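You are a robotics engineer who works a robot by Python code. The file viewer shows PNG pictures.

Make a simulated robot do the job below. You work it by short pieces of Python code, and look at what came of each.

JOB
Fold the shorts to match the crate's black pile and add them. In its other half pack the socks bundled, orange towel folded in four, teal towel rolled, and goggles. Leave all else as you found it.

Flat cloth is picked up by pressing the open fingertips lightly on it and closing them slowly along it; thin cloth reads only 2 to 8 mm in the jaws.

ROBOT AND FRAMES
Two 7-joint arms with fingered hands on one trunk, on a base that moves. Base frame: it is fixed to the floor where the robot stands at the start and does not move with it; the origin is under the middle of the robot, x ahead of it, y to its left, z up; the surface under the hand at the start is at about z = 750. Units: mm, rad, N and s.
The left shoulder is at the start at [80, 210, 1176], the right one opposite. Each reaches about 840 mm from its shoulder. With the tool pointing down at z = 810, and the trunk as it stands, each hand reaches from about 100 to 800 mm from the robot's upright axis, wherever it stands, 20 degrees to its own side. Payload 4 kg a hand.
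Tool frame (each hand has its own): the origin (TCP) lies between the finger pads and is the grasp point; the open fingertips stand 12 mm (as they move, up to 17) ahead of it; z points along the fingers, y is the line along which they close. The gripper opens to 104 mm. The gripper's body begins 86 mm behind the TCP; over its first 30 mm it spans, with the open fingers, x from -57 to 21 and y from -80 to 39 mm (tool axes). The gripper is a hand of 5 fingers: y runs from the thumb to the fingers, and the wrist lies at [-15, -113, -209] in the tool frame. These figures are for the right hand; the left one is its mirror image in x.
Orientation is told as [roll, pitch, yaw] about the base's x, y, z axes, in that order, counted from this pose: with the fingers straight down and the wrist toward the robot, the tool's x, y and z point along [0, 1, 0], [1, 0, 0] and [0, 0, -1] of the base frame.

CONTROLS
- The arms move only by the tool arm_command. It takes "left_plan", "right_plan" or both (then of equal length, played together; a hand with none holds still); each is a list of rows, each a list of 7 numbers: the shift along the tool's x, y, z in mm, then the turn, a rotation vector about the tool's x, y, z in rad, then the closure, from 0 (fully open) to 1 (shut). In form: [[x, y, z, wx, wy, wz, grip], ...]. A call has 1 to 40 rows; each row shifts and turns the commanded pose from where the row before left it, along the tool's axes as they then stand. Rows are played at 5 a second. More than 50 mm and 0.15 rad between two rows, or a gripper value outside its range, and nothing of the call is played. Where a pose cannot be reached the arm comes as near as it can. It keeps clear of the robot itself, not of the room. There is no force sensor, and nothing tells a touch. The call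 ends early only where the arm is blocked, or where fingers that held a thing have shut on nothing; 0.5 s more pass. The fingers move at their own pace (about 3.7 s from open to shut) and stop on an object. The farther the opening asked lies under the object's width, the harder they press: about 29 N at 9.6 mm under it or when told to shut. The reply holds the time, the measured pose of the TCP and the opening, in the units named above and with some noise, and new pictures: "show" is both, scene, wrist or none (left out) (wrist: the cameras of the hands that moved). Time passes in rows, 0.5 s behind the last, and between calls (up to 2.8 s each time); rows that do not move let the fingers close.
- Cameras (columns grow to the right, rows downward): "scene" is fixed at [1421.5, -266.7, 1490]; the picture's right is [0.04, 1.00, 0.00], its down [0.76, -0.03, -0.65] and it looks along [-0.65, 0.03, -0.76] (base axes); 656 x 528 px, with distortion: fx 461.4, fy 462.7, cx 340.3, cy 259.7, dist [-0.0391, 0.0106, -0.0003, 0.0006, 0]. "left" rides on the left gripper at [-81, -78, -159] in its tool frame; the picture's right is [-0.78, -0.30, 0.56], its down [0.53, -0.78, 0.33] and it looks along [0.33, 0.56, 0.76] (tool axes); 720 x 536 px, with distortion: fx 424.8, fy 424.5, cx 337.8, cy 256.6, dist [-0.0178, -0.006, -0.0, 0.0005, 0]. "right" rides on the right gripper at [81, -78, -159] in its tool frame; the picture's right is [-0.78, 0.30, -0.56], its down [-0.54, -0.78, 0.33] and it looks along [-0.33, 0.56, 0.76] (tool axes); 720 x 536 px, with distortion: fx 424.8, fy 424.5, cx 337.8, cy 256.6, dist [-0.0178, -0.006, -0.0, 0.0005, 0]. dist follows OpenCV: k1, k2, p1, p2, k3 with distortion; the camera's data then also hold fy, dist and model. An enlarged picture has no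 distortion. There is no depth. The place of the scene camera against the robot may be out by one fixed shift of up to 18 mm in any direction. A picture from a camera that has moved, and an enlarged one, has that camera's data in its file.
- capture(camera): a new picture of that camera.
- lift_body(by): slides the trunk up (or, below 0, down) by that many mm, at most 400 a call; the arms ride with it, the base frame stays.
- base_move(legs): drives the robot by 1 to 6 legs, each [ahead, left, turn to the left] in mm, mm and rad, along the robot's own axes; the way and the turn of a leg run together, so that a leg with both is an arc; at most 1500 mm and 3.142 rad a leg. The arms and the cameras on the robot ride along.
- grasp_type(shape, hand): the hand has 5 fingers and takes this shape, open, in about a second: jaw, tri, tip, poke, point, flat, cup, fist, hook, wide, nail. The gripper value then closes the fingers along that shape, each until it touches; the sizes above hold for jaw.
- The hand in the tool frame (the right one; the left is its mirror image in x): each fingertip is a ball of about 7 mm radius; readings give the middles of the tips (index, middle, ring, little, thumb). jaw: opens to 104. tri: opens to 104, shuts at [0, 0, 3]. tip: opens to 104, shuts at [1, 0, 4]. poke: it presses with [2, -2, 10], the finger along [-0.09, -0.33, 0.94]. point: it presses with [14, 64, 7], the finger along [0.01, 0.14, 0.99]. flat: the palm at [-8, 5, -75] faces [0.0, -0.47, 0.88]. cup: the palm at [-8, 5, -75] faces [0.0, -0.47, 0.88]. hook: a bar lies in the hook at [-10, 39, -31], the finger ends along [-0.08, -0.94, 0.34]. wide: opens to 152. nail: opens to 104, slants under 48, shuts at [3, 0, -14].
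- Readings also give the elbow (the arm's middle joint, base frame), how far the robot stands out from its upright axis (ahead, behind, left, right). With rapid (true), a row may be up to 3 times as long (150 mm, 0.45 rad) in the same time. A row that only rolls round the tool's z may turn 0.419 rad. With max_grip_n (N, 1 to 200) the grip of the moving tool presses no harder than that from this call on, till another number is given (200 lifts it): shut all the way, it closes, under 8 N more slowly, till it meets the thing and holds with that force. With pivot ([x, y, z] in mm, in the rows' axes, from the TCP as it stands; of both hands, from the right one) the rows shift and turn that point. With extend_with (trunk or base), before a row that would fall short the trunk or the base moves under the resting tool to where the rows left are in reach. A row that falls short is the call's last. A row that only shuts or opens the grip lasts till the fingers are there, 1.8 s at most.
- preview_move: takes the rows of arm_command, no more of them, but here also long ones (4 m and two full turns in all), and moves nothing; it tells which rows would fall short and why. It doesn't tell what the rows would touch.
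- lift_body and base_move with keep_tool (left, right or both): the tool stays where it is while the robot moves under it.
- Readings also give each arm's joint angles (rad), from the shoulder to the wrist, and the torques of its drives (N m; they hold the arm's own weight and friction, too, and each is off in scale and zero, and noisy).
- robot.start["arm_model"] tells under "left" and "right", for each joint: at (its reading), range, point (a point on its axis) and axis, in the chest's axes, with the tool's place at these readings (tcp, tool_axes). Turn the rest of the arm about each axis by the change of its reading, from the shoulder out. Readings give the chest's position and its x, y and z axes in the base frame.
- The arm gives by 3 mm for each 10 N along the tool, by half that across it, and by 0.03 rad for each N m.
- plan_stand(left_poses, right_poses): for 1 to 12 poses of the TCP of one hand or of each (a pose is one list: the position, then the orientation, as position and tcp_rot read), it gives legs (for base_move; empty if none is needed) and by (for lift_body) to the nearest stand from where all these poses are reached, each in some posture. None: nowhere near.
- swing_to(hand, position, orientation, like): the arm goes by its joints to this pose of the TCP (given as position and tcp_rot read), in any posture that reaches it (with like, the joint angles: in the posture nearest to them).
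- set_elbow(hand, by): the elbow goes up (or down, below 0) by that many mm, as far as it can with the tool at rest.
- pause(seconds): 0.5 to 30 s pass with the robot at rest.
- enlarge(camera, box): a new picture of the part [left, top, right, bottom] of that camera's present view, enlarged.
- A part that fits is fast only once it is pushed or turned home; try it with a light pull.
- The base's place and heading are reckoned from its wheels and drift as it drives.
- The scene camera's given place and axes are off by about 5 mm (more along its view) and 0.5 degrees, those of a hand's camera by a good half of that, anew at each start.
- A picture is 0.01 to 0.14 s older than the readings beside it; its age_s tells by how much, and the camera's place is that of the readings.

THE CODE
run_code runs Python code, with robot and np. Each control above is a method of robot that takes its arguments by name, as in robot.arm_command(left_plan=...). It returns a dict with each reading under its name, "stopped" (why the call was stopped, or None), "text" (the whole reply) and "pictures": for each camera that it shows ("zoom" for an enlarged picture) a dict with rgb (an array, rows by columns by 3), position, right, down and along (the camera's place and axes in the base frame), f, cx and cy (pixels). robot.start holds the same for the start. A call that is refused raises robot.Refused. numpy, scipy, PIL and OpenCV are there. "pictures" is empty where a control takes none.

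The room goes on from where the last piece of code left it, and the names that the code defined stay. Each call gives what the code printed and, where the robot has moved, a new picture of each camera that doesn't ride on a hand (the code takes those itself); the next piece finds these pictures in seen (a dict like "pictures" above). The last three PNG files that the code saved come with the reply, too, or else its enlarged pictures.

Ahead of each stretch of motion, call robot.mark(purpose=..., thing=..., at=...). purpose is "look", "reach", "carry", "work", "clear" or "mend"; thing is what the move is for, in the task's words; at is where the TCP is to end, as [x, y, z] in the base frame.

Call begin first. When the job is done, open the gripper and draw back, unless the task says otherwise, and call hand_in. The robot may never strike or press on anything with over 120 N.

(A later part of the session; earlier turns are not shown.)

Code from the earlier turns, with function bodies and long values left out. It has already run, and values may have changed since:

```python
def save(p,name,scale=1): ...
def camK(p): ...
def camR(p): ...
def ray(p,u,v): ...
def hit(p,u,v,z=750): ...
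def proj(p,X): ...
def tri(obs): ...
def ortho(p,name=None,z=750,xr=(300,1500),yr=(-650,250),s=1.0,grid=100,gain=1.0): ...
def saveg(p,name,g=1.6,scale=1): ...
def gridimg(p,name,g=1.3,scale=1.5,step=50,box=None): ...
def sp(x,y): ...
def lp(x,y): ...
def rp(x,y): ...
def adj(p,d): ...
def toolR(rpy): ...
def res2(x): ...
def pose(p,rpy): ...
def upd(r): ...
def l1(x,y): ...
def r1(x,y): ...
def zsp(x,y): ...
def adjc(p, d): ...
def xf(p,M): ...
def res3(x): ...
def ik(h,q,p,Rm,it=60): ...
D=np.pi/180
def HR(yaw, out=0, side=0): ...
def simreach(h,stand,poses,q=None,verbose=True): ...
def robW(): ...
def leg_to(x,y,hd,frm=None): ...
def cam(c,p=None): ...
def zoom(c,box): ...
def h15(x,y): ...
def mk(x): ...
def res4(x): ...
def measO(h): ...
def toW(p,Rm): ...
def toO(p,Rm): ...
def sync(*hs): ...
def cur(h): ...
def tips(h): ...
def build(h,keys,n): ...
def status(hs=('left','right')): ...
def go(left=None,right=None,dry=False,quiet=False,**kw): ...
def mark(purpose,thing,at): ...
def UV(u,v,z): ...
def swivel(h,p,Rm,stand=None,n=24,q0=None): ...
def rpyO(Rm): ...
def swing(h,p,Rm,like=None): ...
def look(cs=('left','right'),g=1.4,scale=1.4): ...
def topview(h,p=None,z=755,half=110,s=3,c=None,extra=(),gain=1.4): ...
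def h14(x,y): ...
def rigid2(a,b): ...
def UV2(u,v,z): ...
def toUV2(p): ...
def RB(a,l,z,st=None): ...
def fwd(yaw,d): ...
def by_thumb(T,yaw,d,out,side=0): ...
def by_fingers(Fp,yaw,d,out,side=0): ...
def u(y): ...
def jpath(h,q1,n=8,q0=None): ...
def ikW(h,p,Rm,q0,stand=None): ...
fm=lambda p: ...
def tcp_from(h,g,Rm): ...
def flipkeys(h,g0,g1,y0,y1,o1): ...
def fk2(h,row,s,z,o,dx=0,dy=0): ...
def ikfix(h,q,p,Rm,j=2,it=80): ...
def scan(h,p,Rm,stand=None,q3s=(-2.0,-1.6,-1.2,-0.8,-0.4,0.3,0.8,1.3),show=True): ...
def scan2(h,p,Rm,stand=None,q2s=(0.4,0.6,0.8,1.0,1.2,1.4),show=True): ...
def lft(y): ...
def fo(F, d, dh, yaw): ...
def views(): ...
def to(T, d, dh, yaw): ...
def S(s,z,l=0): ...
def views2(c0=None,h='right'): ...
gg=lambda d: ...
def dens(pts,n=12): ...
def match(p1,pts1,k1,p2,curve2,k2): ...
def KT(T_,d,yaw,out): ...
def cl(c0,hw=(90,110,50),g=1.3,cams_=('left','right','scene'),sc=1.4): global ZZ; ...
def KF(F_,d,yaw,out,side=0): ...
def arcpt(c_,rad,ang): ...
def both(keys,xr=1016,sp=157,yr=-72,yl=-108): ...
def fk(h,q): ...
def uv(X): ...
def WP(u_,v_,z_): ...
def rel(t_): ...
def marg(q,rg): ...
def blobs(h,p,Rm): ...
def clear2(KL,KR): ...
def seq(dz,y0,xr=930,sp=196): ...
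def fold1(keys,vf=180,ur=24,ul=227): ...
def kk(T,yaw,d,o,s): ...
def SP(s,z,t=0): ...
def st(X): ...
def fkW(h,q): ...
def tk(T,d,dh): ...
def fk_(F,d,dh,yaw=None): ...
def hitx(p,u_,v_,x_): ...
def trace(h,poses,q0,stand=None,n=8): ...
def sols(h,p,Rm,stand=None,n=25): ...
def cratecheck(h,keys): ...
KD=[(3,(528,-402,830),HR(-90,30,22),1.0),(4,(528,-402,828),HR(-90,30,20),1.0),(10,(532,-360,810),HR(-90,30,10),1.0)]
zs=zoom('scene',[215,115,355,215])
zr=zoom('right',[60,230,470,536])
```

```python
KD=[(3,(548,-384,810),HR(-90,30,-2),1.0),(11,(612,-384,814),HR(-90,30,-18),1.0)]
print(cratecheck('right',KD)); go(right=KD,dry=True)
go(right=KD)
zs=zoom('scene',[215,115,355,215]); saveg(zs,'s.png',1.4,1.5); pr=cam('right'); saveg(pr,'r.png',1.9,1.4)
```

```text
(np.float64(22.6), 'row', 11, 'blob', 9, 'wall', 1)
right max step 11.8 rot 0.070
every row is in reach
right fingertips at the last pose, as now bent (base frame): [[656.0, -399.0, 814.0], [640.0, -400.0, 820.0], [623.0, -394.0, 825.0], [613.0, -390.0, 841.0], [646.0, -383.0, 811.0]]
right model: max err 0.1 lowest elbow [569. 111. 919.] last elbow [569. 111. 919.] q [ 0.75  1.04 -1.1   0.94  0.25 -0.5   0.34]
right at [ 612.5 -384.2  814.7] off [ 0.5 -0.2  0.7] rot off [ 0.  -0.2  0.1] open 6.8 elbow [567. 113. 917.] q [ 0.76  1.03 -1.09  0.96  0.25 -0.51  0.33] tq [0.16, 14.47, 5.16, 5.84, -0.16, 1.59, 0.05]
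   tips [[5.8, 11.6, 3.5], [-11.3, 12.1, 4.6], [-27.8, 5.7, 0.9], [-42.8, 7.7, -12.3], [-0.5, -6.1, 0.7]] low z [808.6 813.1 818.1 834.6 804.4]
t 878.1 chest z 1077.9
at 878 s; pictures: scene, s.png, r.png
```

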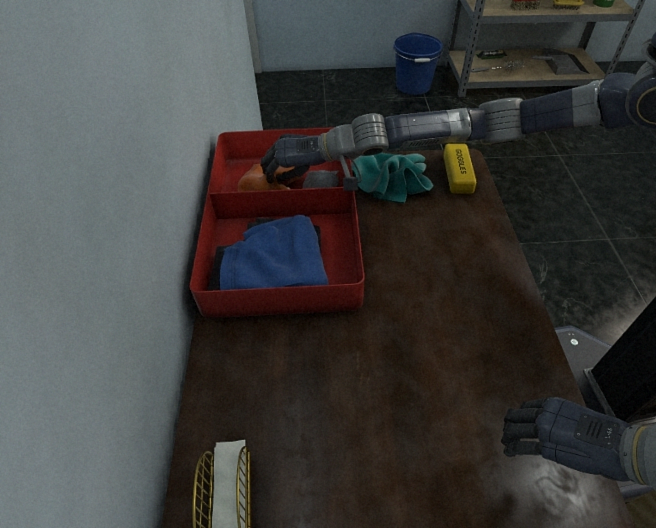

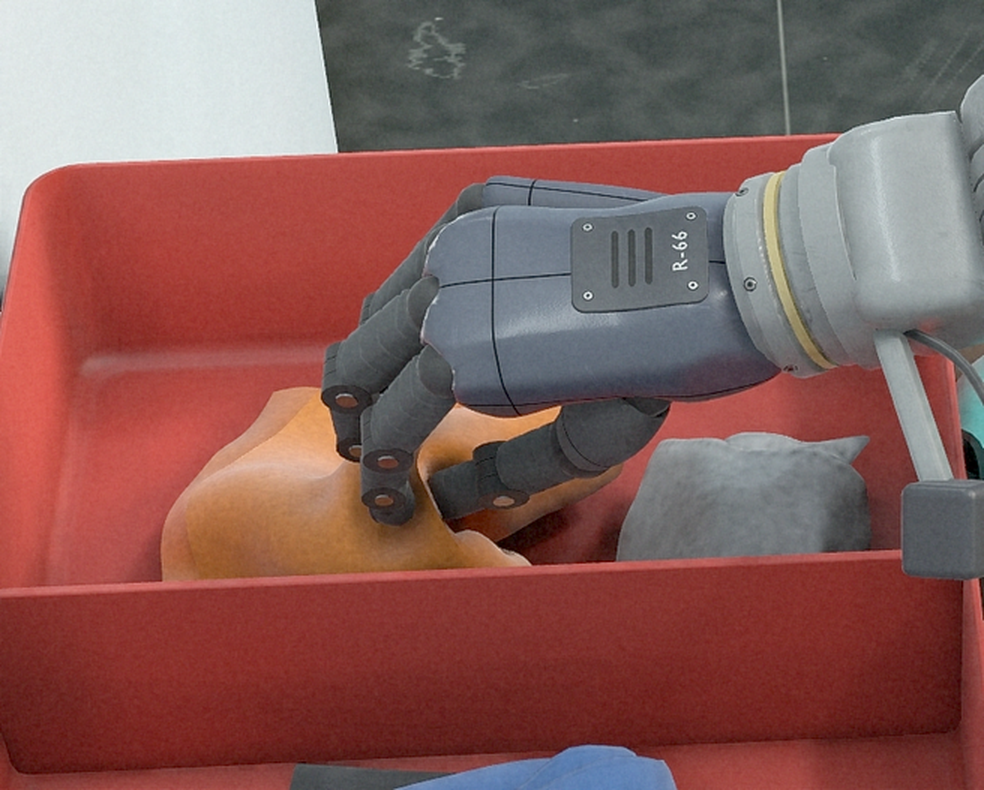

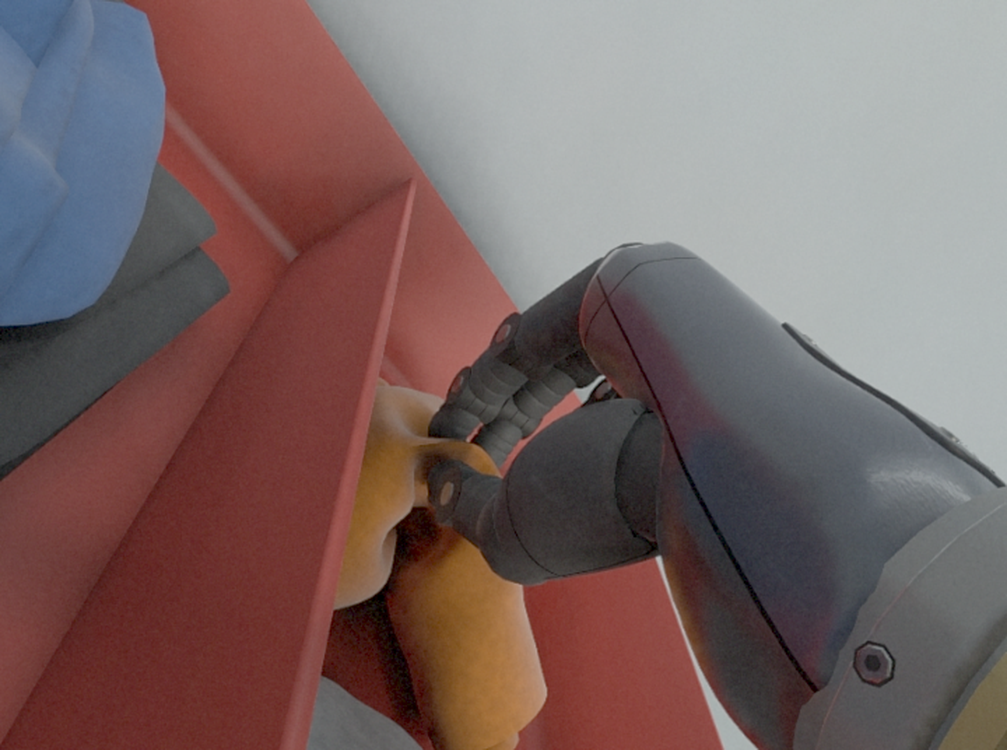

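```python
KD=[(3,(608,-408,810),HR(-90,30,-12),1.0),(4,(606,-408,808),HR(-90,30,-10),1.0),(11,(578,-358,796),HR(-90,30,0),1.0)]
print(cratecheck('right',KD))
go(right=KD)
zs=zoom('scene',[215,115,355,215]); saveg(zs,'s.png',1.4,1.5); pr=cam('right'); zr=zoom('right',[60,170,480,500]); saveg(zr,'r.png',2.0,1.4)
```

```text
(np.float64(19.4), 'row', 11, 'blob', 4, 'wall', 2)
right at [ 577.8 -357.6  796.2] off [-0.2  0.4  0.2] rot off [-0.  -0.1  0. ] open 6.8 elbow [533. 146. 918.] q [ 0.94  1.03 -1.18  0.96  0.81 -0.38  0.12] tq [0.81, 13.12, 5.54, 5.39, -0.01, 1.78, 0.01]
   tips [[5.8, 11.6, 3.5], [-11.3, 12.1, 4.6], [-27.8, 5.7, 0.9], [-42.8, 7.7, -12.3], [-1.5, -6.4, 1.1]] low z [792.  791.3 791.2 803.6 785. ]
t 880.8 chest z 1078.5
at 881 s; pictures: scene, s.png, r.png
```

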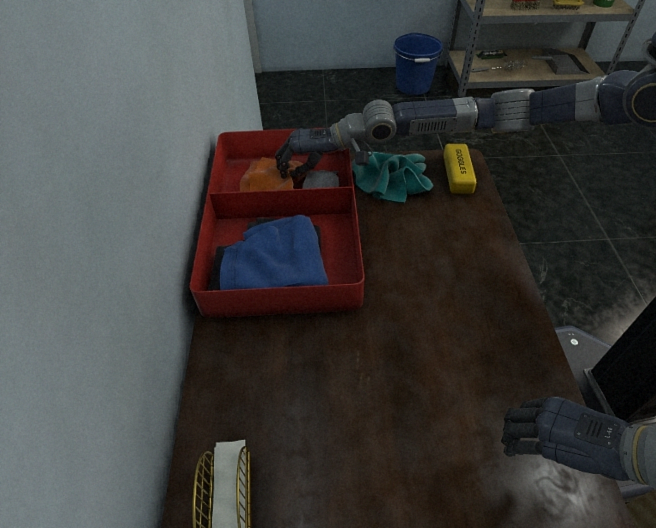

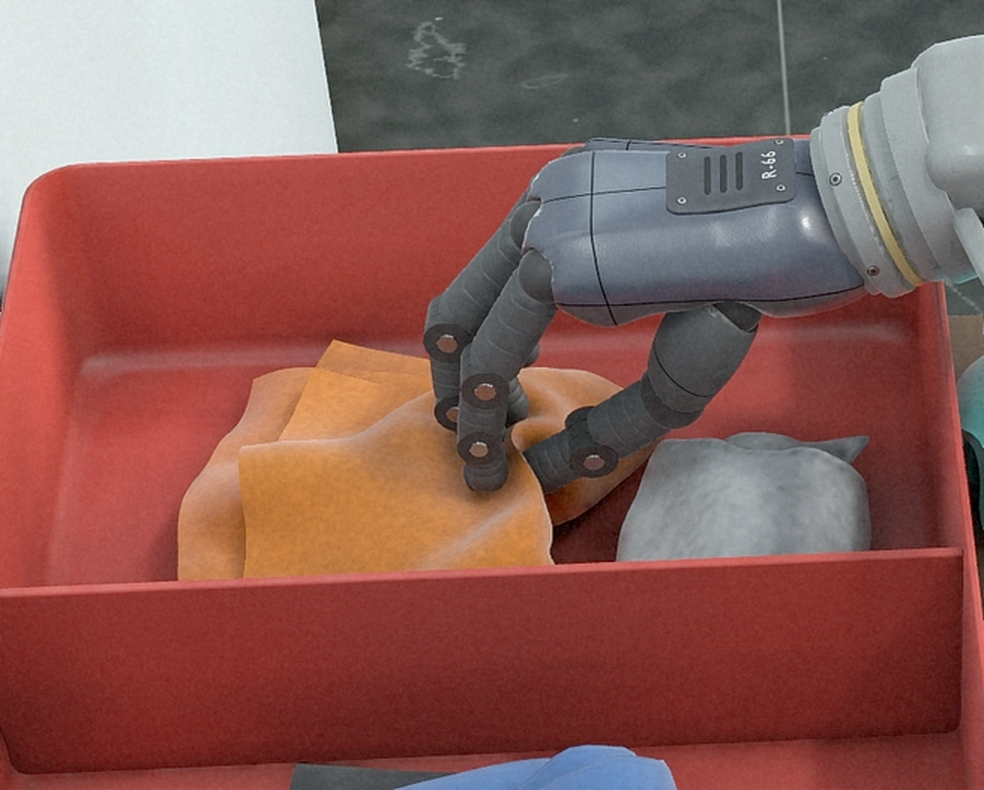

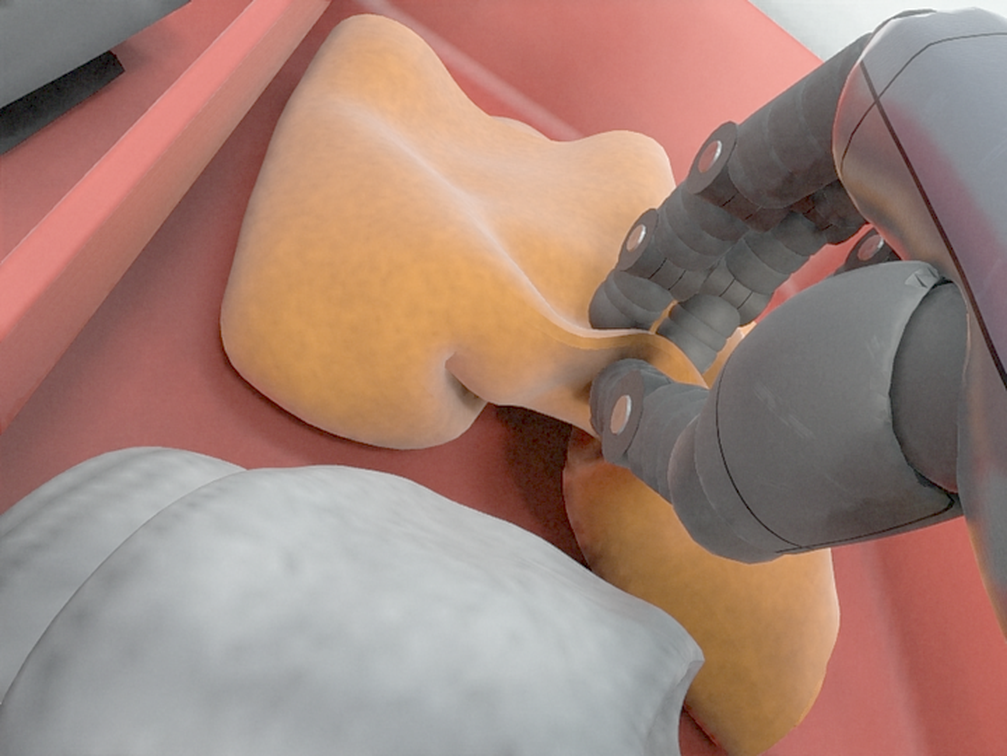

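```python
def RZY(z_,y_):
    z_=np.array(z_,float); z_/=np.linalg.norm(z_); y_=np.array(y_,float); y_-=z_*(y_@z_); y_/=np.linalg.norm(y_)
    return np.stack([np.cross(y_,z_),y_,z_],1)
print(HR(0).round(2))
psi=-110; fw=np.array([np.cos(psi*D),np.sin(psi*D),0]); lf=np.array([-fw[1],fw[0],0]); up=np.array([0,0,1.])
O_=np.array([930,-230,1060.])
RLg=RZY(-0.65*lf+0.75*fw-0.2*up,0.6*lf+0.6*fw+0.53*up)
Mg=O_+42*lf-10*fw-105*up
KR=[(4,(575,-385,890),HR(-90,32),1.0),(8,(585,-395,1000),HR(-92,30),1.0),(15,(760,-320,1050),HR(-102,24),1.0),(22,O_,HR(psi,20),1.0)]
KL=[(8,(1225,-30,930),HR(-125,25,-10),0.4),(22,Mg-110*RLg[:,2],RLg,0.25)]
print(cratecheck('right',KR),min(c[0] for c in clear2(KL,KR))); go(left=KL,right=KR,dry=True)
KL2=KL+[(28,Mg,RLg,0.25)]; print(clear2(KL2,KR)[-3:])
```

```text
[[ 0.  1.  0.]
 [ 1.  0.  0.]
 [ 0.  0. -1.]]
(np.float64(41.5), 'row', 1, 'blob', 4, 'wall', 2) 129
left max step 23.8 rot 0.075
right max step 35.3 rot 0.029
every row is in reach
left fingertips at the last pose, as now bent (base frame): [[1101.0, -194.0, 995.0], [1108.0, -200.0, 981.0], [1119.0, -205.0, 968.0], [1136.0, -206.0, 959.0], [1084.0, -150.0, 960.0]]
right fingertips at the last pose, as now bent (base frame): [[964.0, -236.0, 1060.0], [947.0, -231.0, 1060.0], [933.0, -220.0, 1061.0], [920.0, -213.0, 1074.0], [961.0, -217.0, 1057.0]]
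left model: max err 0.3 lowest elbow [1354.  261.  884.] last elbow [1354.  261.  884.] q [ 0.91  0.88 -1.38  1.6   2.32 -0.09 -0.43]
right model: max err 0.0 lowest elbow [532. 137. 932.] last elbow [ 704.   10. 1111.] q [ 0.16  1.7  -1.23  1.26  0.56 -1.8   1.28]
[(99, 122), (93, 116), (85, 114)]
at 881 s; pictures: scene
```

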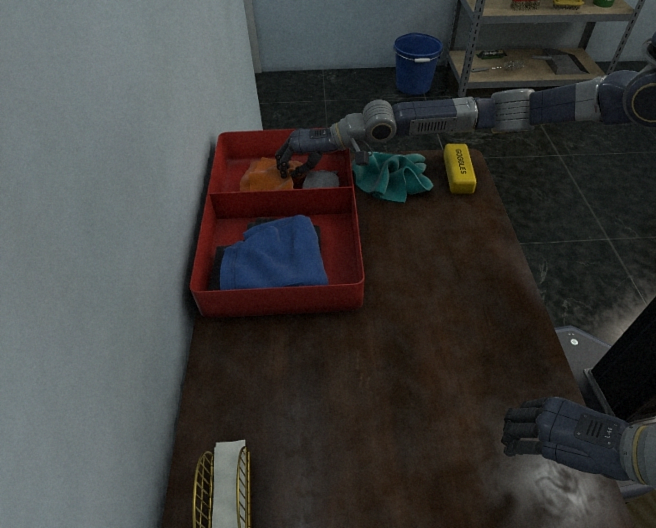

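```python
psi=-105; fw=np.array([np.cos(psi*D),np.sin(psi*D),0]); lf=np.array([-fw[1],fw[0],0])
O_=np.array([960,-300,1130.])
RLg=RZY(-0.68*lf+0.68*fw-0.3*up,0.6*lf+0.68*fw+0.45*up)
Mg=O_+42*lf-10*fw-105*up
KR=[(4,(575,-385,890),HR(-90,32),1.0),(8,(585,-395,1005),HR(-92,32),1.0),(16,(780,-350,1100),HR(-100,30),1.0),(24,O_,HR(psi,30),1.0)]
KL=[(9,(1220,-70,980),HR(-122,25,-10),0.4),(24,Mg-110*RLg[:,2],RLg,0.25)]
print(cratecheck('right',KR),min(c[0] for c in clear2(KL,KR))); go(left=KL,right=KR,dry=True)
KL2=KL+[(30,Mg,RLg,0.25)]; print(clear2(KL2,KR)[-3:]); go(left=KL2,dry=True)
```

```text
(np.float64(41.1), 'row', 1, 'blob', 4, 'wall', 2) 93
left max step 19.5 rot 0.067
right max step 33.3 rot 0.018
every row is in reach
left fingertips at the last pose, as now bent (base frame): [[1131.0, -262.0, 1073.0], [1138.0, -266.0, 1059.0], [1149.0, -268.0, 1045.0], [1167.0, -267.0, 1037.0], [1113.0, -213.0, 1044.0]]
right fingertips at the last pose, as now bent (base frame): [[997.0, -304.0, 1132.0], [981.0, -301.0, 1133.0], [965.0, -291.0, 1133.0], [952.0, -283.0, 1145.0], [993.0, -287.0, 1127.0]]
left model: max err 0.3 lowest elbow [1436.  279. 1059.] last elbow [1398.  196. 1060.] q [ 0.79  1.51 -1.57  1.43  2.37  0.04  0.17]
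right model: max err 0.0 lowest elbow [532. 137. 931.] last elbow [ 745.   13. 1139.] q [ 0.02  1.79 -1.24  0.93  0.45 -1.53  1.12]
[(61, 119), (62, 114), (66, 114)]
left max step 20.6 rot 0.067
every row is in reach
left fingertips at the last pose, as now bent (base frame): [[1041.0, -317.0, 1040.0], [1049.0, -321.0, 1025.0], [1060.0, -323.0, 1012.0], [1077.0, -322.0, 1004.0], [1023.0, -269.0, 1010.0]]
left model: max err 0.3 lowest elbow [1332.  125. 1054.] last elbow [1332.  125. 1054.] q [ 0.47  1.48 -1.64  1.2   2.38  0.17  0.17]
at 881 s; pictures: scene
```

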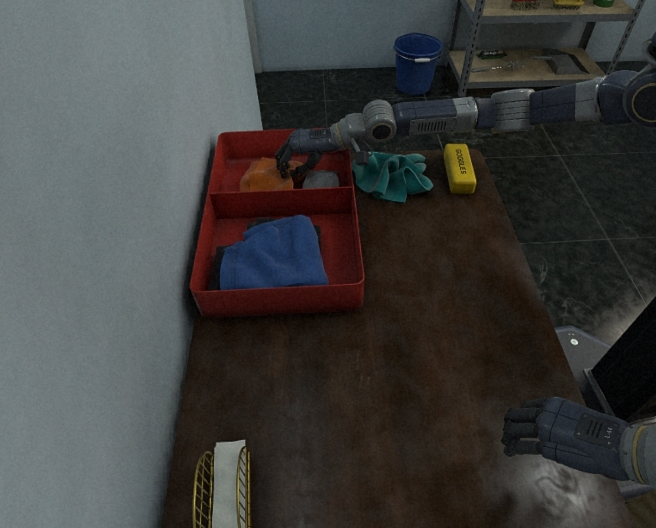

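```python
mark('mend','orange towel',O_)
go(left=KL,right=KR)
ps=cam('scene'); pr=cam('right'); pl=cam('left')
zs=zoom('scene',[220,130,440,340]); saveg(zs,'s.png',1.3,1.5); saveg(pr,'r.png',1.5,1.3); saveg(pl,'l.png',1.5,1.3)
```

```text
left at [1093.4 -248.7 1057.4] off [-0.7  0.  -0.4] rot off [ 0.1  0.  -0.1] open 77.0 elbow [1399.  197. 1066.] q [ 0.8   1.53 -1.58  1.45  2.33  0.05  0.23] tq [0.67, 11.68, 6.14, 0.98, -0.2, 0.99, -0.1]
   tips [[-6.2, 45.0, 3.7], [11.1, 44.3, 3.6], [27.9, 46.2, 1.1], [43.4, 46.8, -14.0], [-0.2, -47.1, 2.2]] low z [1073.6 1058.5 1045.6 1037.1 1030.1]
right at [ 959.2 -299.  1130.7] off [-0.8  1.   0.7] rot off [-0.1  0.  -0. ] open 6.7 elbow [ 741.   12. 1139.] q [ 0.03  1.8  -1.23  0.96  0.44 -1.55  1.12] tq [0.34, 14.5, 4.72, 0.15, -0.84, 0.91, 0.02]
   tips [[5.8, 11.6, 3.5], [-11.3, 12.1, 4.6], [-27.8, 5.7, 0.9], [-42.8, 7.7, -12.3], [-1.5, -6.4, 1.1]] low z [1126.5 1125.8 1125.8 1138.2 1119.5]
t 887.0 chest z 1077.6
at 888 s; pictures: scene, s.png, r.png, l.png
```

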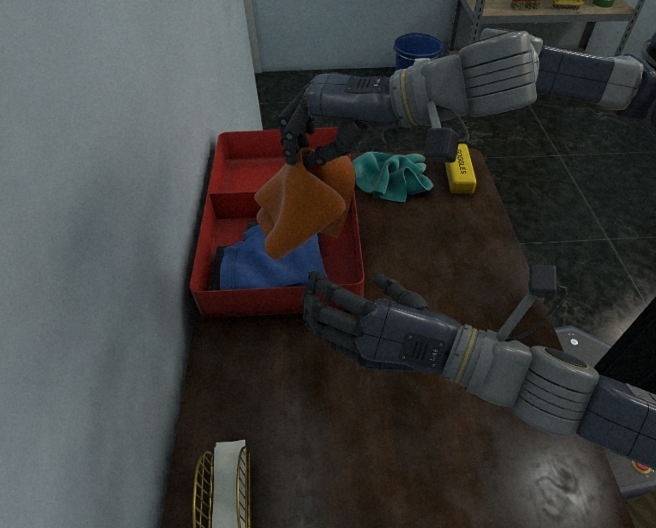

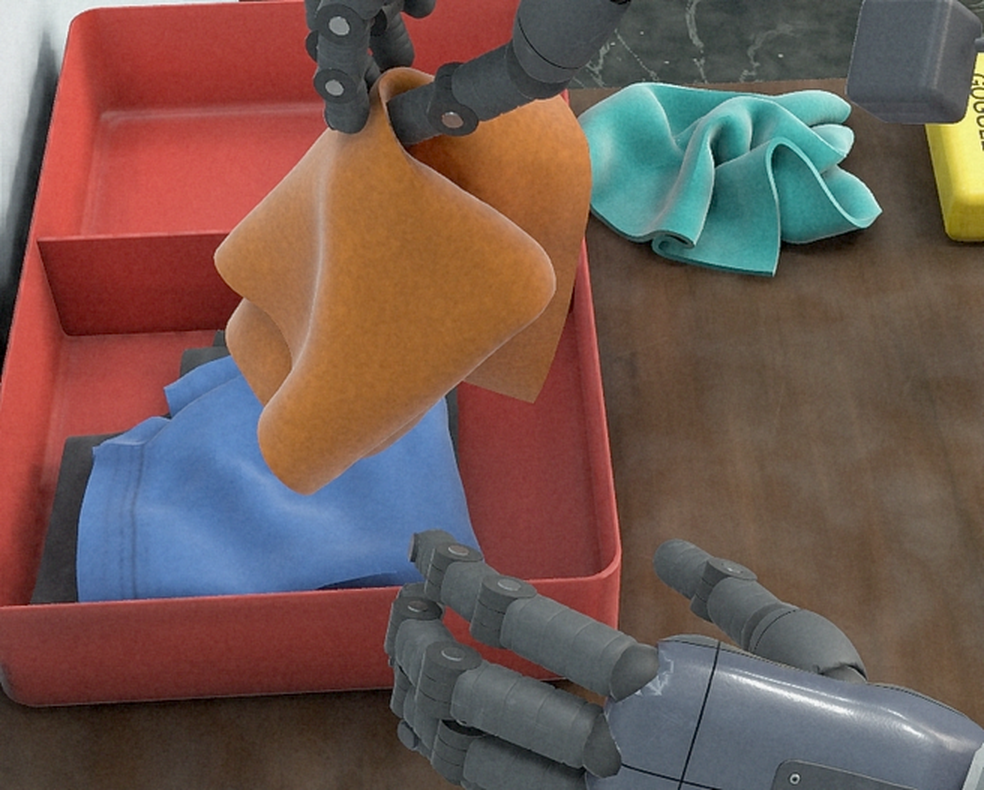

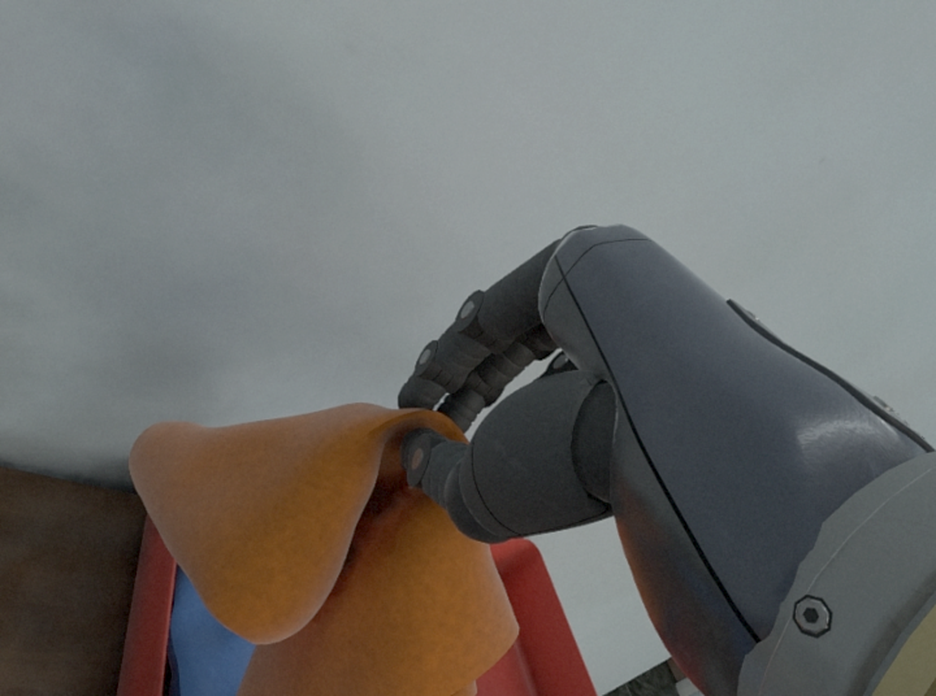

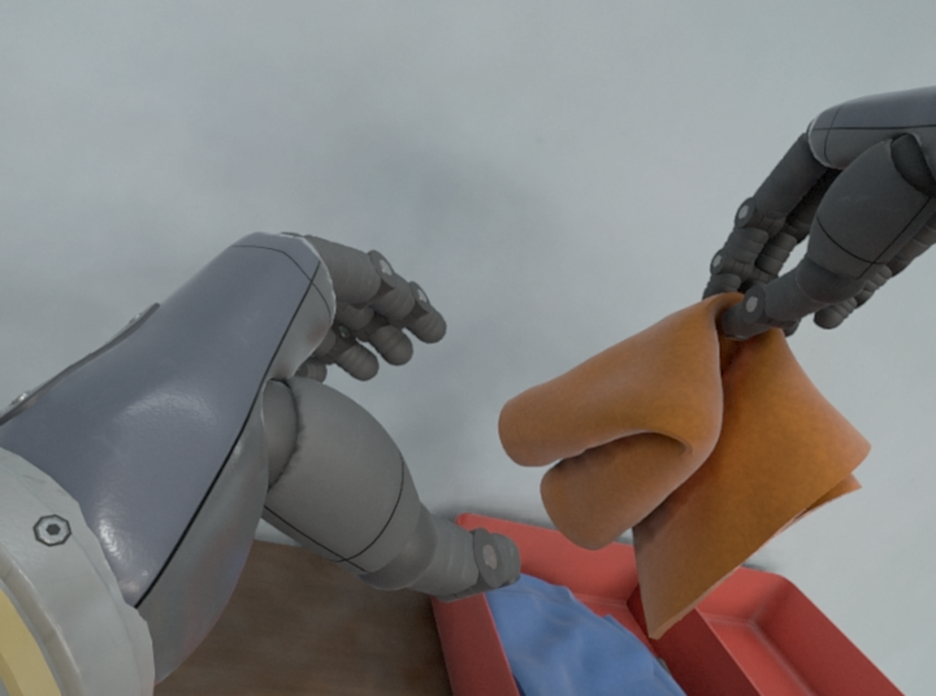

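```python
zl=zoom('left',[360,200,700,510]); saveg(zl,'l.png',1.6,1.4)
zs=zoom('scene',[240,140,380,270]); saveg(zs,'s.png',1.5,1.5)
pr=cam('right'); saveg(pr,'r.png',1.6,1.3)
```

```text
at 892 s; pictures: l.png, s.png, r.png
```

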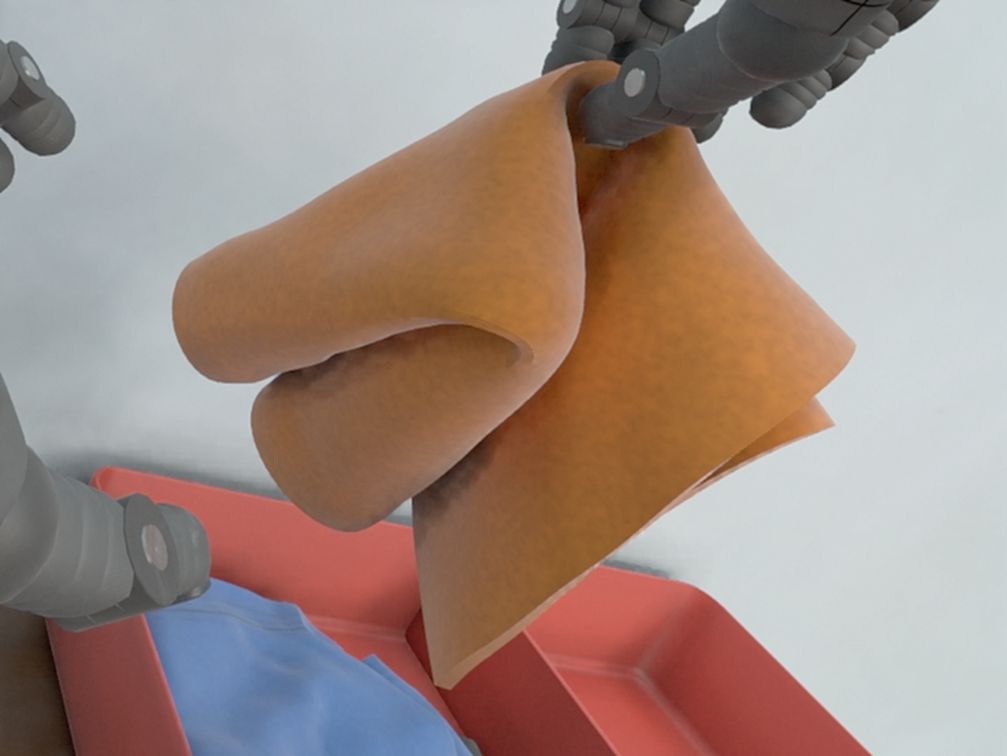

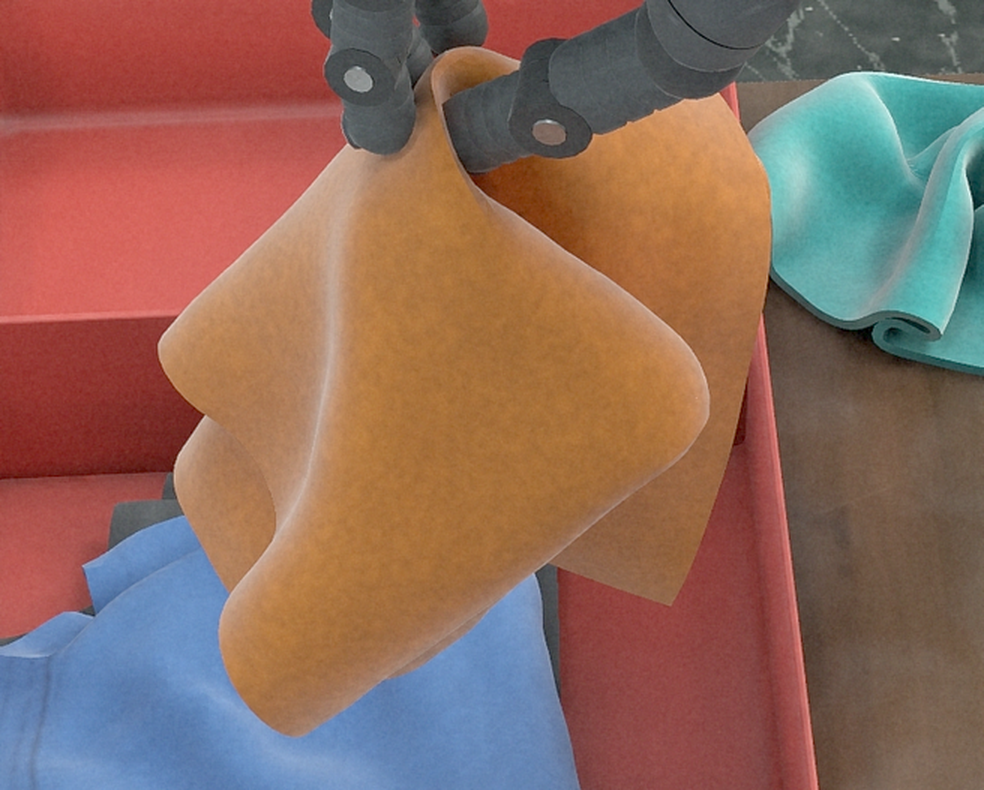

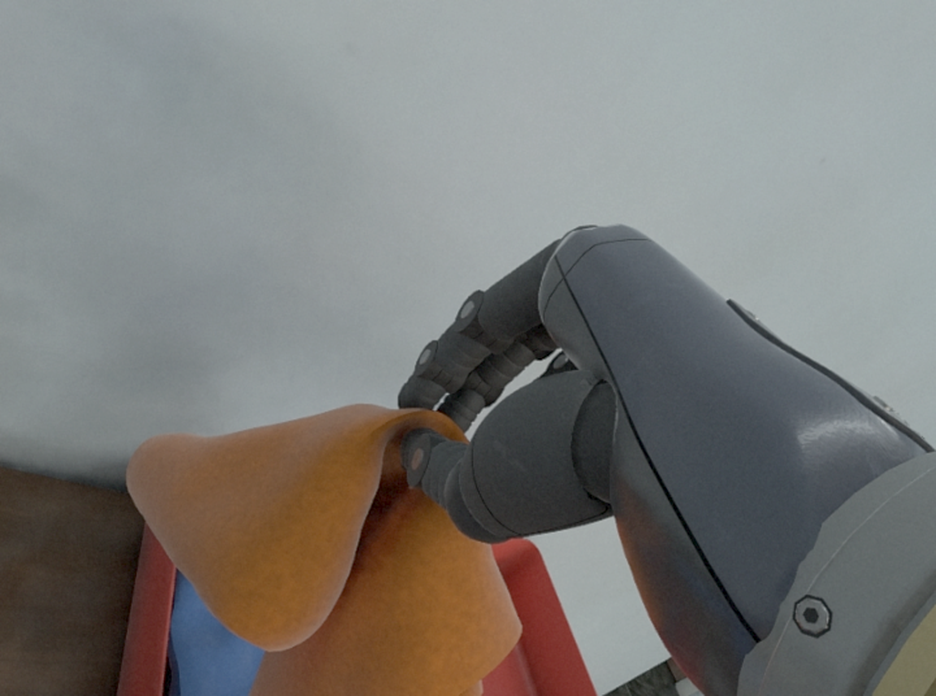

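```python
Oc=cur('right')[0]
def rl(X): X=np.array(X)-Oc; return np.round([X@lf,X@fw,X[2]])
for nm,obs in (('ear outer',[(zl,185,275),(zs,222,625)]),('ear tip',[(zl,205,360),(zs,295,733)]),('F',[(zl,560,335),(zs,705,400)]),("A'",[(zl,445,686),(zs,670,604)]),("F'",[(zl,853,348),(zs,725,100)]),('A outer',[(zl,270,470),(zs,400,672)])):
    X,e=tri([(p_,a/k_,b/k_) for (p_,a,b),k_ in zip(obs,(1.4,1.5))]); print(nm,X.round(),rl(X),np.round(e,1))
X,e=tri([(zl,560/1.4,335/1.4),(pr,280/1.3,645/1.3)]); print('F(lr)',rl(X),e)
X,e=tri([(zl,200/1.4,340/1.4),(pr,130/1.3,480/1.3)]); print('ear(lr)',rl(X),e)
for d_ in (200,220,240,260): print([rl(np.array(zl['position'])+d_*ray(zl,a/1.4,b/1.4)) for a,b in ((275,480),(355,528))])
print(rl(zl['position']),rl(zs['position']))
```

```text
ear outer [1014. -354. 1032.] [ 66.  38. -98.] [6.5 6.5]
ear tip [1009. -340. 1006.] [  58.   26. -124.] [3.3 3.3]
F [ 989. -248. 1082.] [ 15. -58. -48.] [2.5 2.5]
A' [ 950. -255.  977.] [ -21.  -41. -153.] [0.9 0.9]
F' [ 919. -241. 1103.] [-55. -47. -27.] [0.7 0.7]
A outer [ 981. -320.  988.] [  25.   14. -142.] [0.3 0.3]
F(lr) [ 15. -59. -46.] [np.float64(1.1733956130865173), np.float64(1.173395613086371)]
ear(lr) [  66.   19. -111.] [np.float64(4.21245967413971), np.float64(4.212459674139778)]
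[array([  71., -100.,  -81.]), array([  57., -106.,  -80.])]
[array([ 64., -84., -90.]), array([ 48., -91., -89.])]
[array([ 57., -67., -99.]), array([ 40., -75., -99.])]
[array([  50.,  -51., -109.]), array([  31.,  -59., -108.])]
[ 140. -263.   12.] [ 434. -145.  348.]
at 892 s; pictures: none, as the robot has not moved
```

```python
psi=-10
S0=np.array([1200,0,945.]); dd=np.array([np.cos(205*D),np.sin(205*D),0])
KL=[(10,(1290,-270,1080),HR(-125,20,-15),0.5),(20,(1345,-260,1060),HR(-125,20,0),0.55)]
KR=[(5,(955,-260,1110),HR(-90,30),1.0),(13,(1060,-100,1030),HR(-48,34),1.0),(20,S0,HR(psi,36),1.0)]
def dp(a,z): p_=S0+a*dd; p_[2]=z; return p_
KR2=[(23,dp(15,912),HR(psi,38),1.0),(28,dp(85,872),HR(psi,38),1.0),(33,dp(160,830),HR(psi,36),1.0),(38,dp(230,800),HR(psi,32),1.0)]
print([c[0] for c in clear2(KL,KR+KR2)]); go(left=KL,right=KR+KR2,dry=True)
```

```text
[101, 115, 134, 156, 180, 208, 233, 255, 262, 259, 259, 259, 251, 242, 228, 214, 202, 194, 190, 191, 201, 212, 222, 233, 245, 258, 272, 286, 297, 307, 317, 328, 338, 348, 358, 368, 378, 388]
left max step 26.9 rot 0.101
right max step 35.0 rot 0.095
left hand would fall short: row 10 (row 10: joint 4 at its end (1 is at the shoulder); short by 9.0 mm and 0.087 rad; another posture of the arm reaches the last pose; with extend_with the robot looks for a place from which the rows are in reach)
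left fingertips at the last pose, as now bent (base frame): [[1348.0, -274.0, 1072.0], [1363.0, -283.0, 1072.0], [1377.0, -292.0, 1075.0], [1392.0, -297.0, 1089.0], [1401.0, -204.0, 1041.0]]
right fingertips at the last pose, as now bent (base frame): [[1031.0, -84.0, 803.0], [1030.0, -101.0, 803.0], [1021.0, -117.0, 803.0], [1013.0, -131.0, 815.0], [1014.0, -90.0, 796.0]]
left model: max err 7.9 lowest elbow [1400.  200. 1036.] last elbow [1351.  145. 1133.] q [ 0.56  1.77 -1.27  0.24  2.19 -1.32 -1.05]
right model: max err 0.1 lowest elbow [ 683.   20. 1001.] last elbow [ 613.   37. 1137.] q [ 0.5   1.71 -2.41  1.47  0.97  0.59  0.64]
at 892 s; pictures: scene
```

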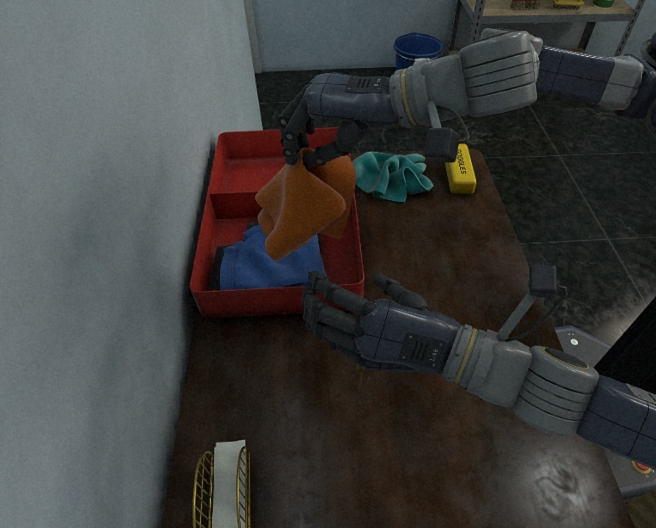

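```python
S0=np.array([1170,0,945.])
KL=[(10,(1255,-225,1070),HR(-120,28,-18),0.5),(20,(1335,-190,1040),HR(-112,28,0),0.55)]
KR=[(5,(950,-255,1095),HR(-88,32),1.0),(13,(1040,-100,1000),HR(-48,38),1.0),(20,S0,HR(psi,40),1.0)]
KR2=[(23,dp(15,912),HR(psi,40),1.0),(28,dp(85,872),HR(psi,40),1.0),(33,dp(160,830),HR(psi,38),1.0),(38,dp(230,800),HR(psi,34),1.0)]
print(min(c[0] for c in clear2(KL,KR+KR2))); go(left=KL,right=KR+KR2,dry=True)
```

```text
98
left max step 20.2 rot 0.085
right max step 32.0 rot 0.095
every row is in reach
left fingertips at the last pose, as now bent (base frame): [[1345.0, -208.0, 1057.0], [1361.0, -214.0, 1057.0], [1377.0, -219.0, 1061.0], [1393.0, -219.0, 1074.0], [1379.0, -133.0, 1015.0]]
right fingertips at the last pose, as now bent (base frame): [[1001.0, -85.0, 803.0], [999.0, -102.0, 804.0], [990.0, -118.0, 803.0], [983.0, -132.0, 815.0], [984.0, -91.0, 796.0]]
left model: max err 0.3 lowest elbow [1409.  212. 1047.] last elbow [1437.  277. 1089.] q [ 1.1   1.63 -1.3   1.21  2.04 -0.81 -0.55]
right model: max err 0.3 lowest elbow [619.  41. 993.] last elbow [ 566.   57. 1107.] q [ 0.66  1.62 -2.29  1.47  0.68  0.59  0.77]
at 892 s; pictures: scene
```

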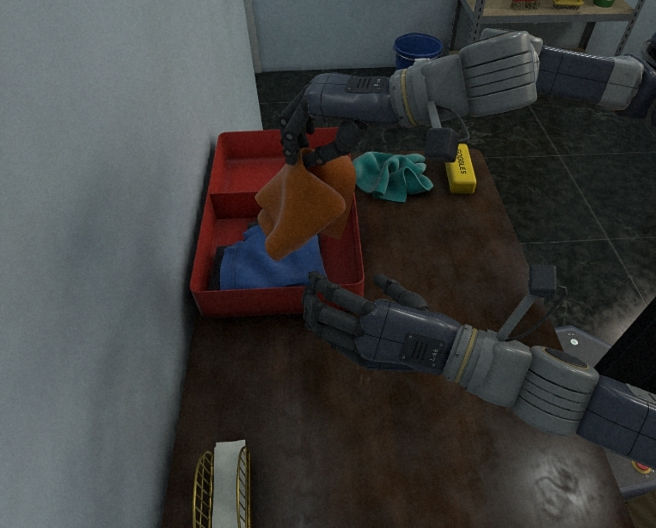

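```python
mark('mend','orange towel',dp(230,800))
go(left=KL,right=KR+KR2[:2])
ps=cam('scene'); pr=cam('right'); pl=cam('left')
zs=zoom('scene',[380,280,600,470]); saveg(zs,'s.png',1.3,1.5); saveg(pr,'r.png',1.6,1.3); saveg(pl,'l.png',1.5,1.3)
```

```text
left at [1334.7 -190.8 1039.9] off [-0.3 -0.8 -0.1] rot off [-0.1 -0.1 -0.3] open 47.5 elbow [1436.  281. 1098.] q [ 1.11  1.65 -1.33  1.21  2.1  -0.79 -0.58] tq [0.64, 12.58, 5.77, -0.04, 0.4, 1.08, 0.01]
   tips [[-5.6, 31.1, 4.4], [11.0, 29.5, 3.6], [27.0, 30.8, 1.2], [42.8, 33.4, -11.6], [-0.5, -30.4, 2.4]] low z [1043.6 1043.6 1046.4 1058.9 1016.5]
right at [1091.6  -35.7  872. ] off [-1.4  0.2  0. ] rot off [ 0.2 -0.1  0. ] open 6.7 elbow [ 589.   42. 1055.] q [ 0.56  1.47 -1.92  1.7   0.78  0.13  0.62] tq [0.04, 10.35, 8.15, 1.48, 0.11, 1.56, 0.06]
   tips [[4.9, 11.4, 4.7], [-10.3, 10.2, 4.9], [-27.8, 5.7, 0.9], [-42.8, 7.7, -12.3], [2.5, -5.2, 1.1]] low z [868.8 867.8 867.9 879.2 860.8]
t 897.7 chest z 1078.7
at 898 s; pictures: scene, s.png, r.png, l.png
```

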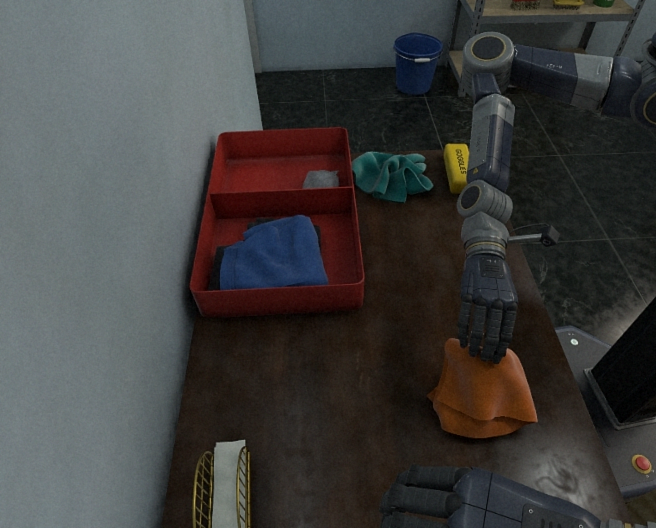

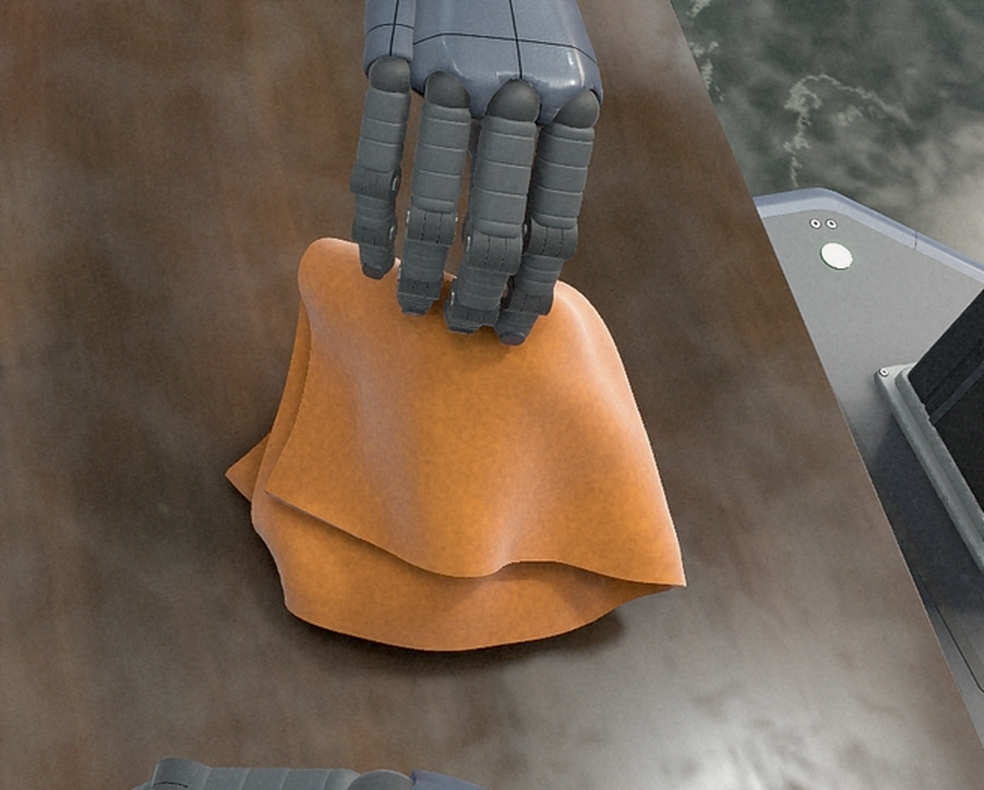

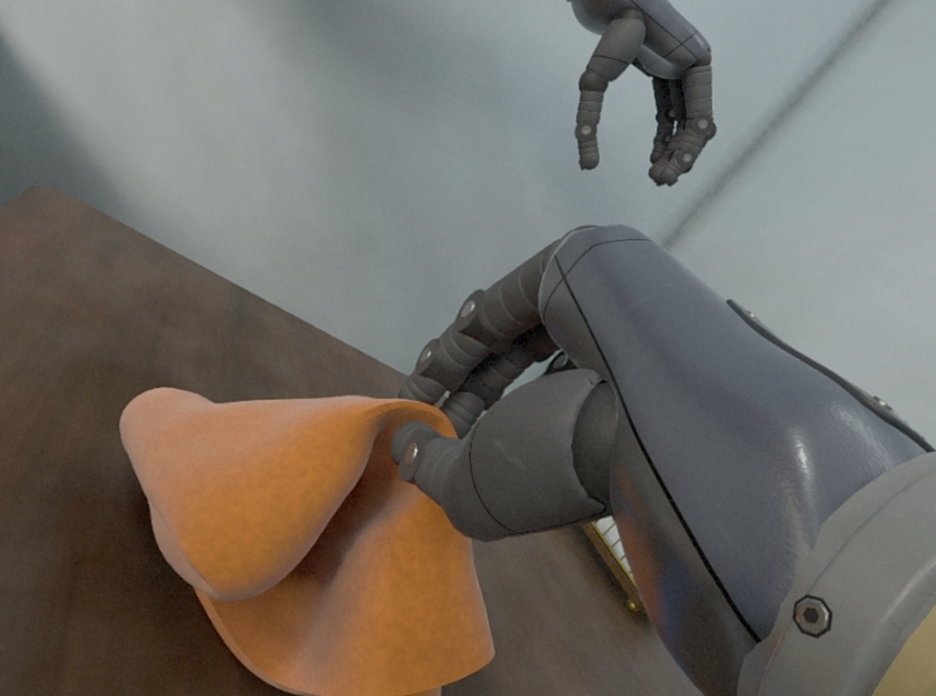

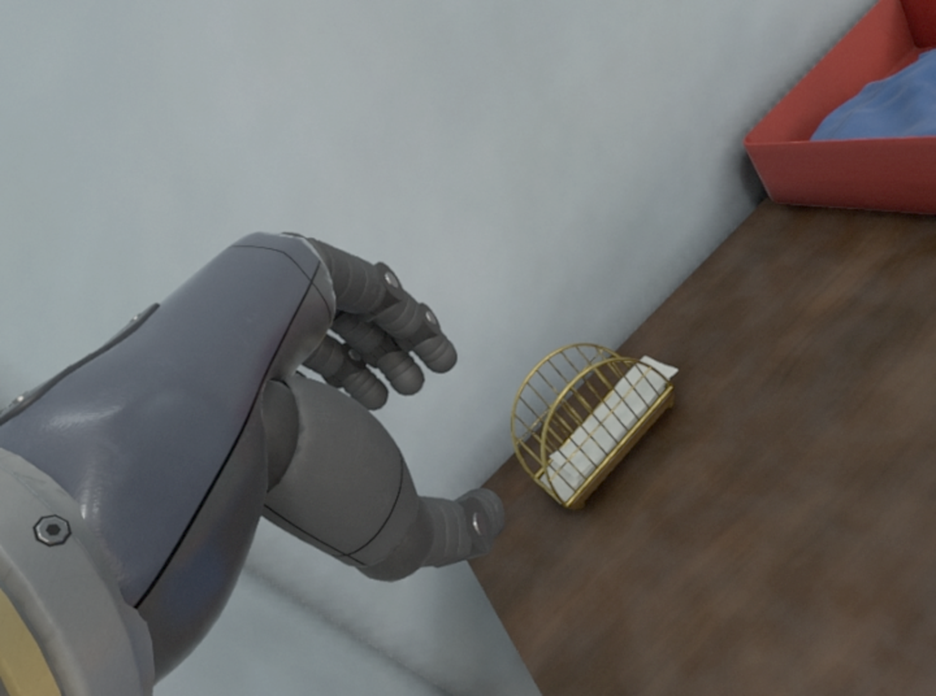

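```python
status()
```

```text
left at [1334.7 -190.8 1039.9] off [-0.3 -0.8 -0.1] rot off [-0.1 -0.1 -0.3] open 47.5 elbow [1436.  281. 1098.] q [ 1.11  1.65 -1.33  1.21  2.1  -0.79 -0.58] tq [0.64, 12.58, 5.77, -0.04, 0.4, 1.08, 0.01]
   tips [[-5.6, 31.1, 4.4], [11.0, 29.5, 3.6], [27.0, 30.8, 1.2], [42.8, 33.4, -11.6], [-0.5, -30.4, 2.4]] low z [1043.6 1043.6 1046.4 1058.9 1016.5]
right at [1091.6  -35.7  872. ] off [-1.4  0.2  0. ] rot off [ 0.2 -0.1  0. ] open 6.7 elbow [ 589.   42. 1055.] q [ 0.56  1.47 -1.92  1.7   0.78  0.13  0.62] tq [0.04, 10.35, 8.15, 1.48, 0.11, 1.56, 0.06]
   tips [[4.9, 11.4, 4.7], [-10.3, 10.2, 4.9], [-27.8, 5.7, 0.9], [-42.8, 7.7, -12.3], [2.5, -5.2, 1.1]] low z [868.8 867.8 867.9 879.2 860.8]
t 897.7 chest z 1078.7
at 898 s; pictures: none, as the robot has not moved
```

```python
cl((1110,-30,800),hw=(200,300,90))
print(cur('right'),S0,dd)
```

```text
(array([1092.9638381 ,  -35.92255225,  872.        ]), array([[ 0.17364818,  0.75440651,  0.63302222],
       [ 0.98480775, -0.13302222, -0.1116189 ],
       [ 0.        ,  0.64278761, -0.76604444]])) [1170.    0.  945.] [-0.90630779 -0.42261826  0.        ]
at 898 s; pictures: s1.png, s2.png, s3.png
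```

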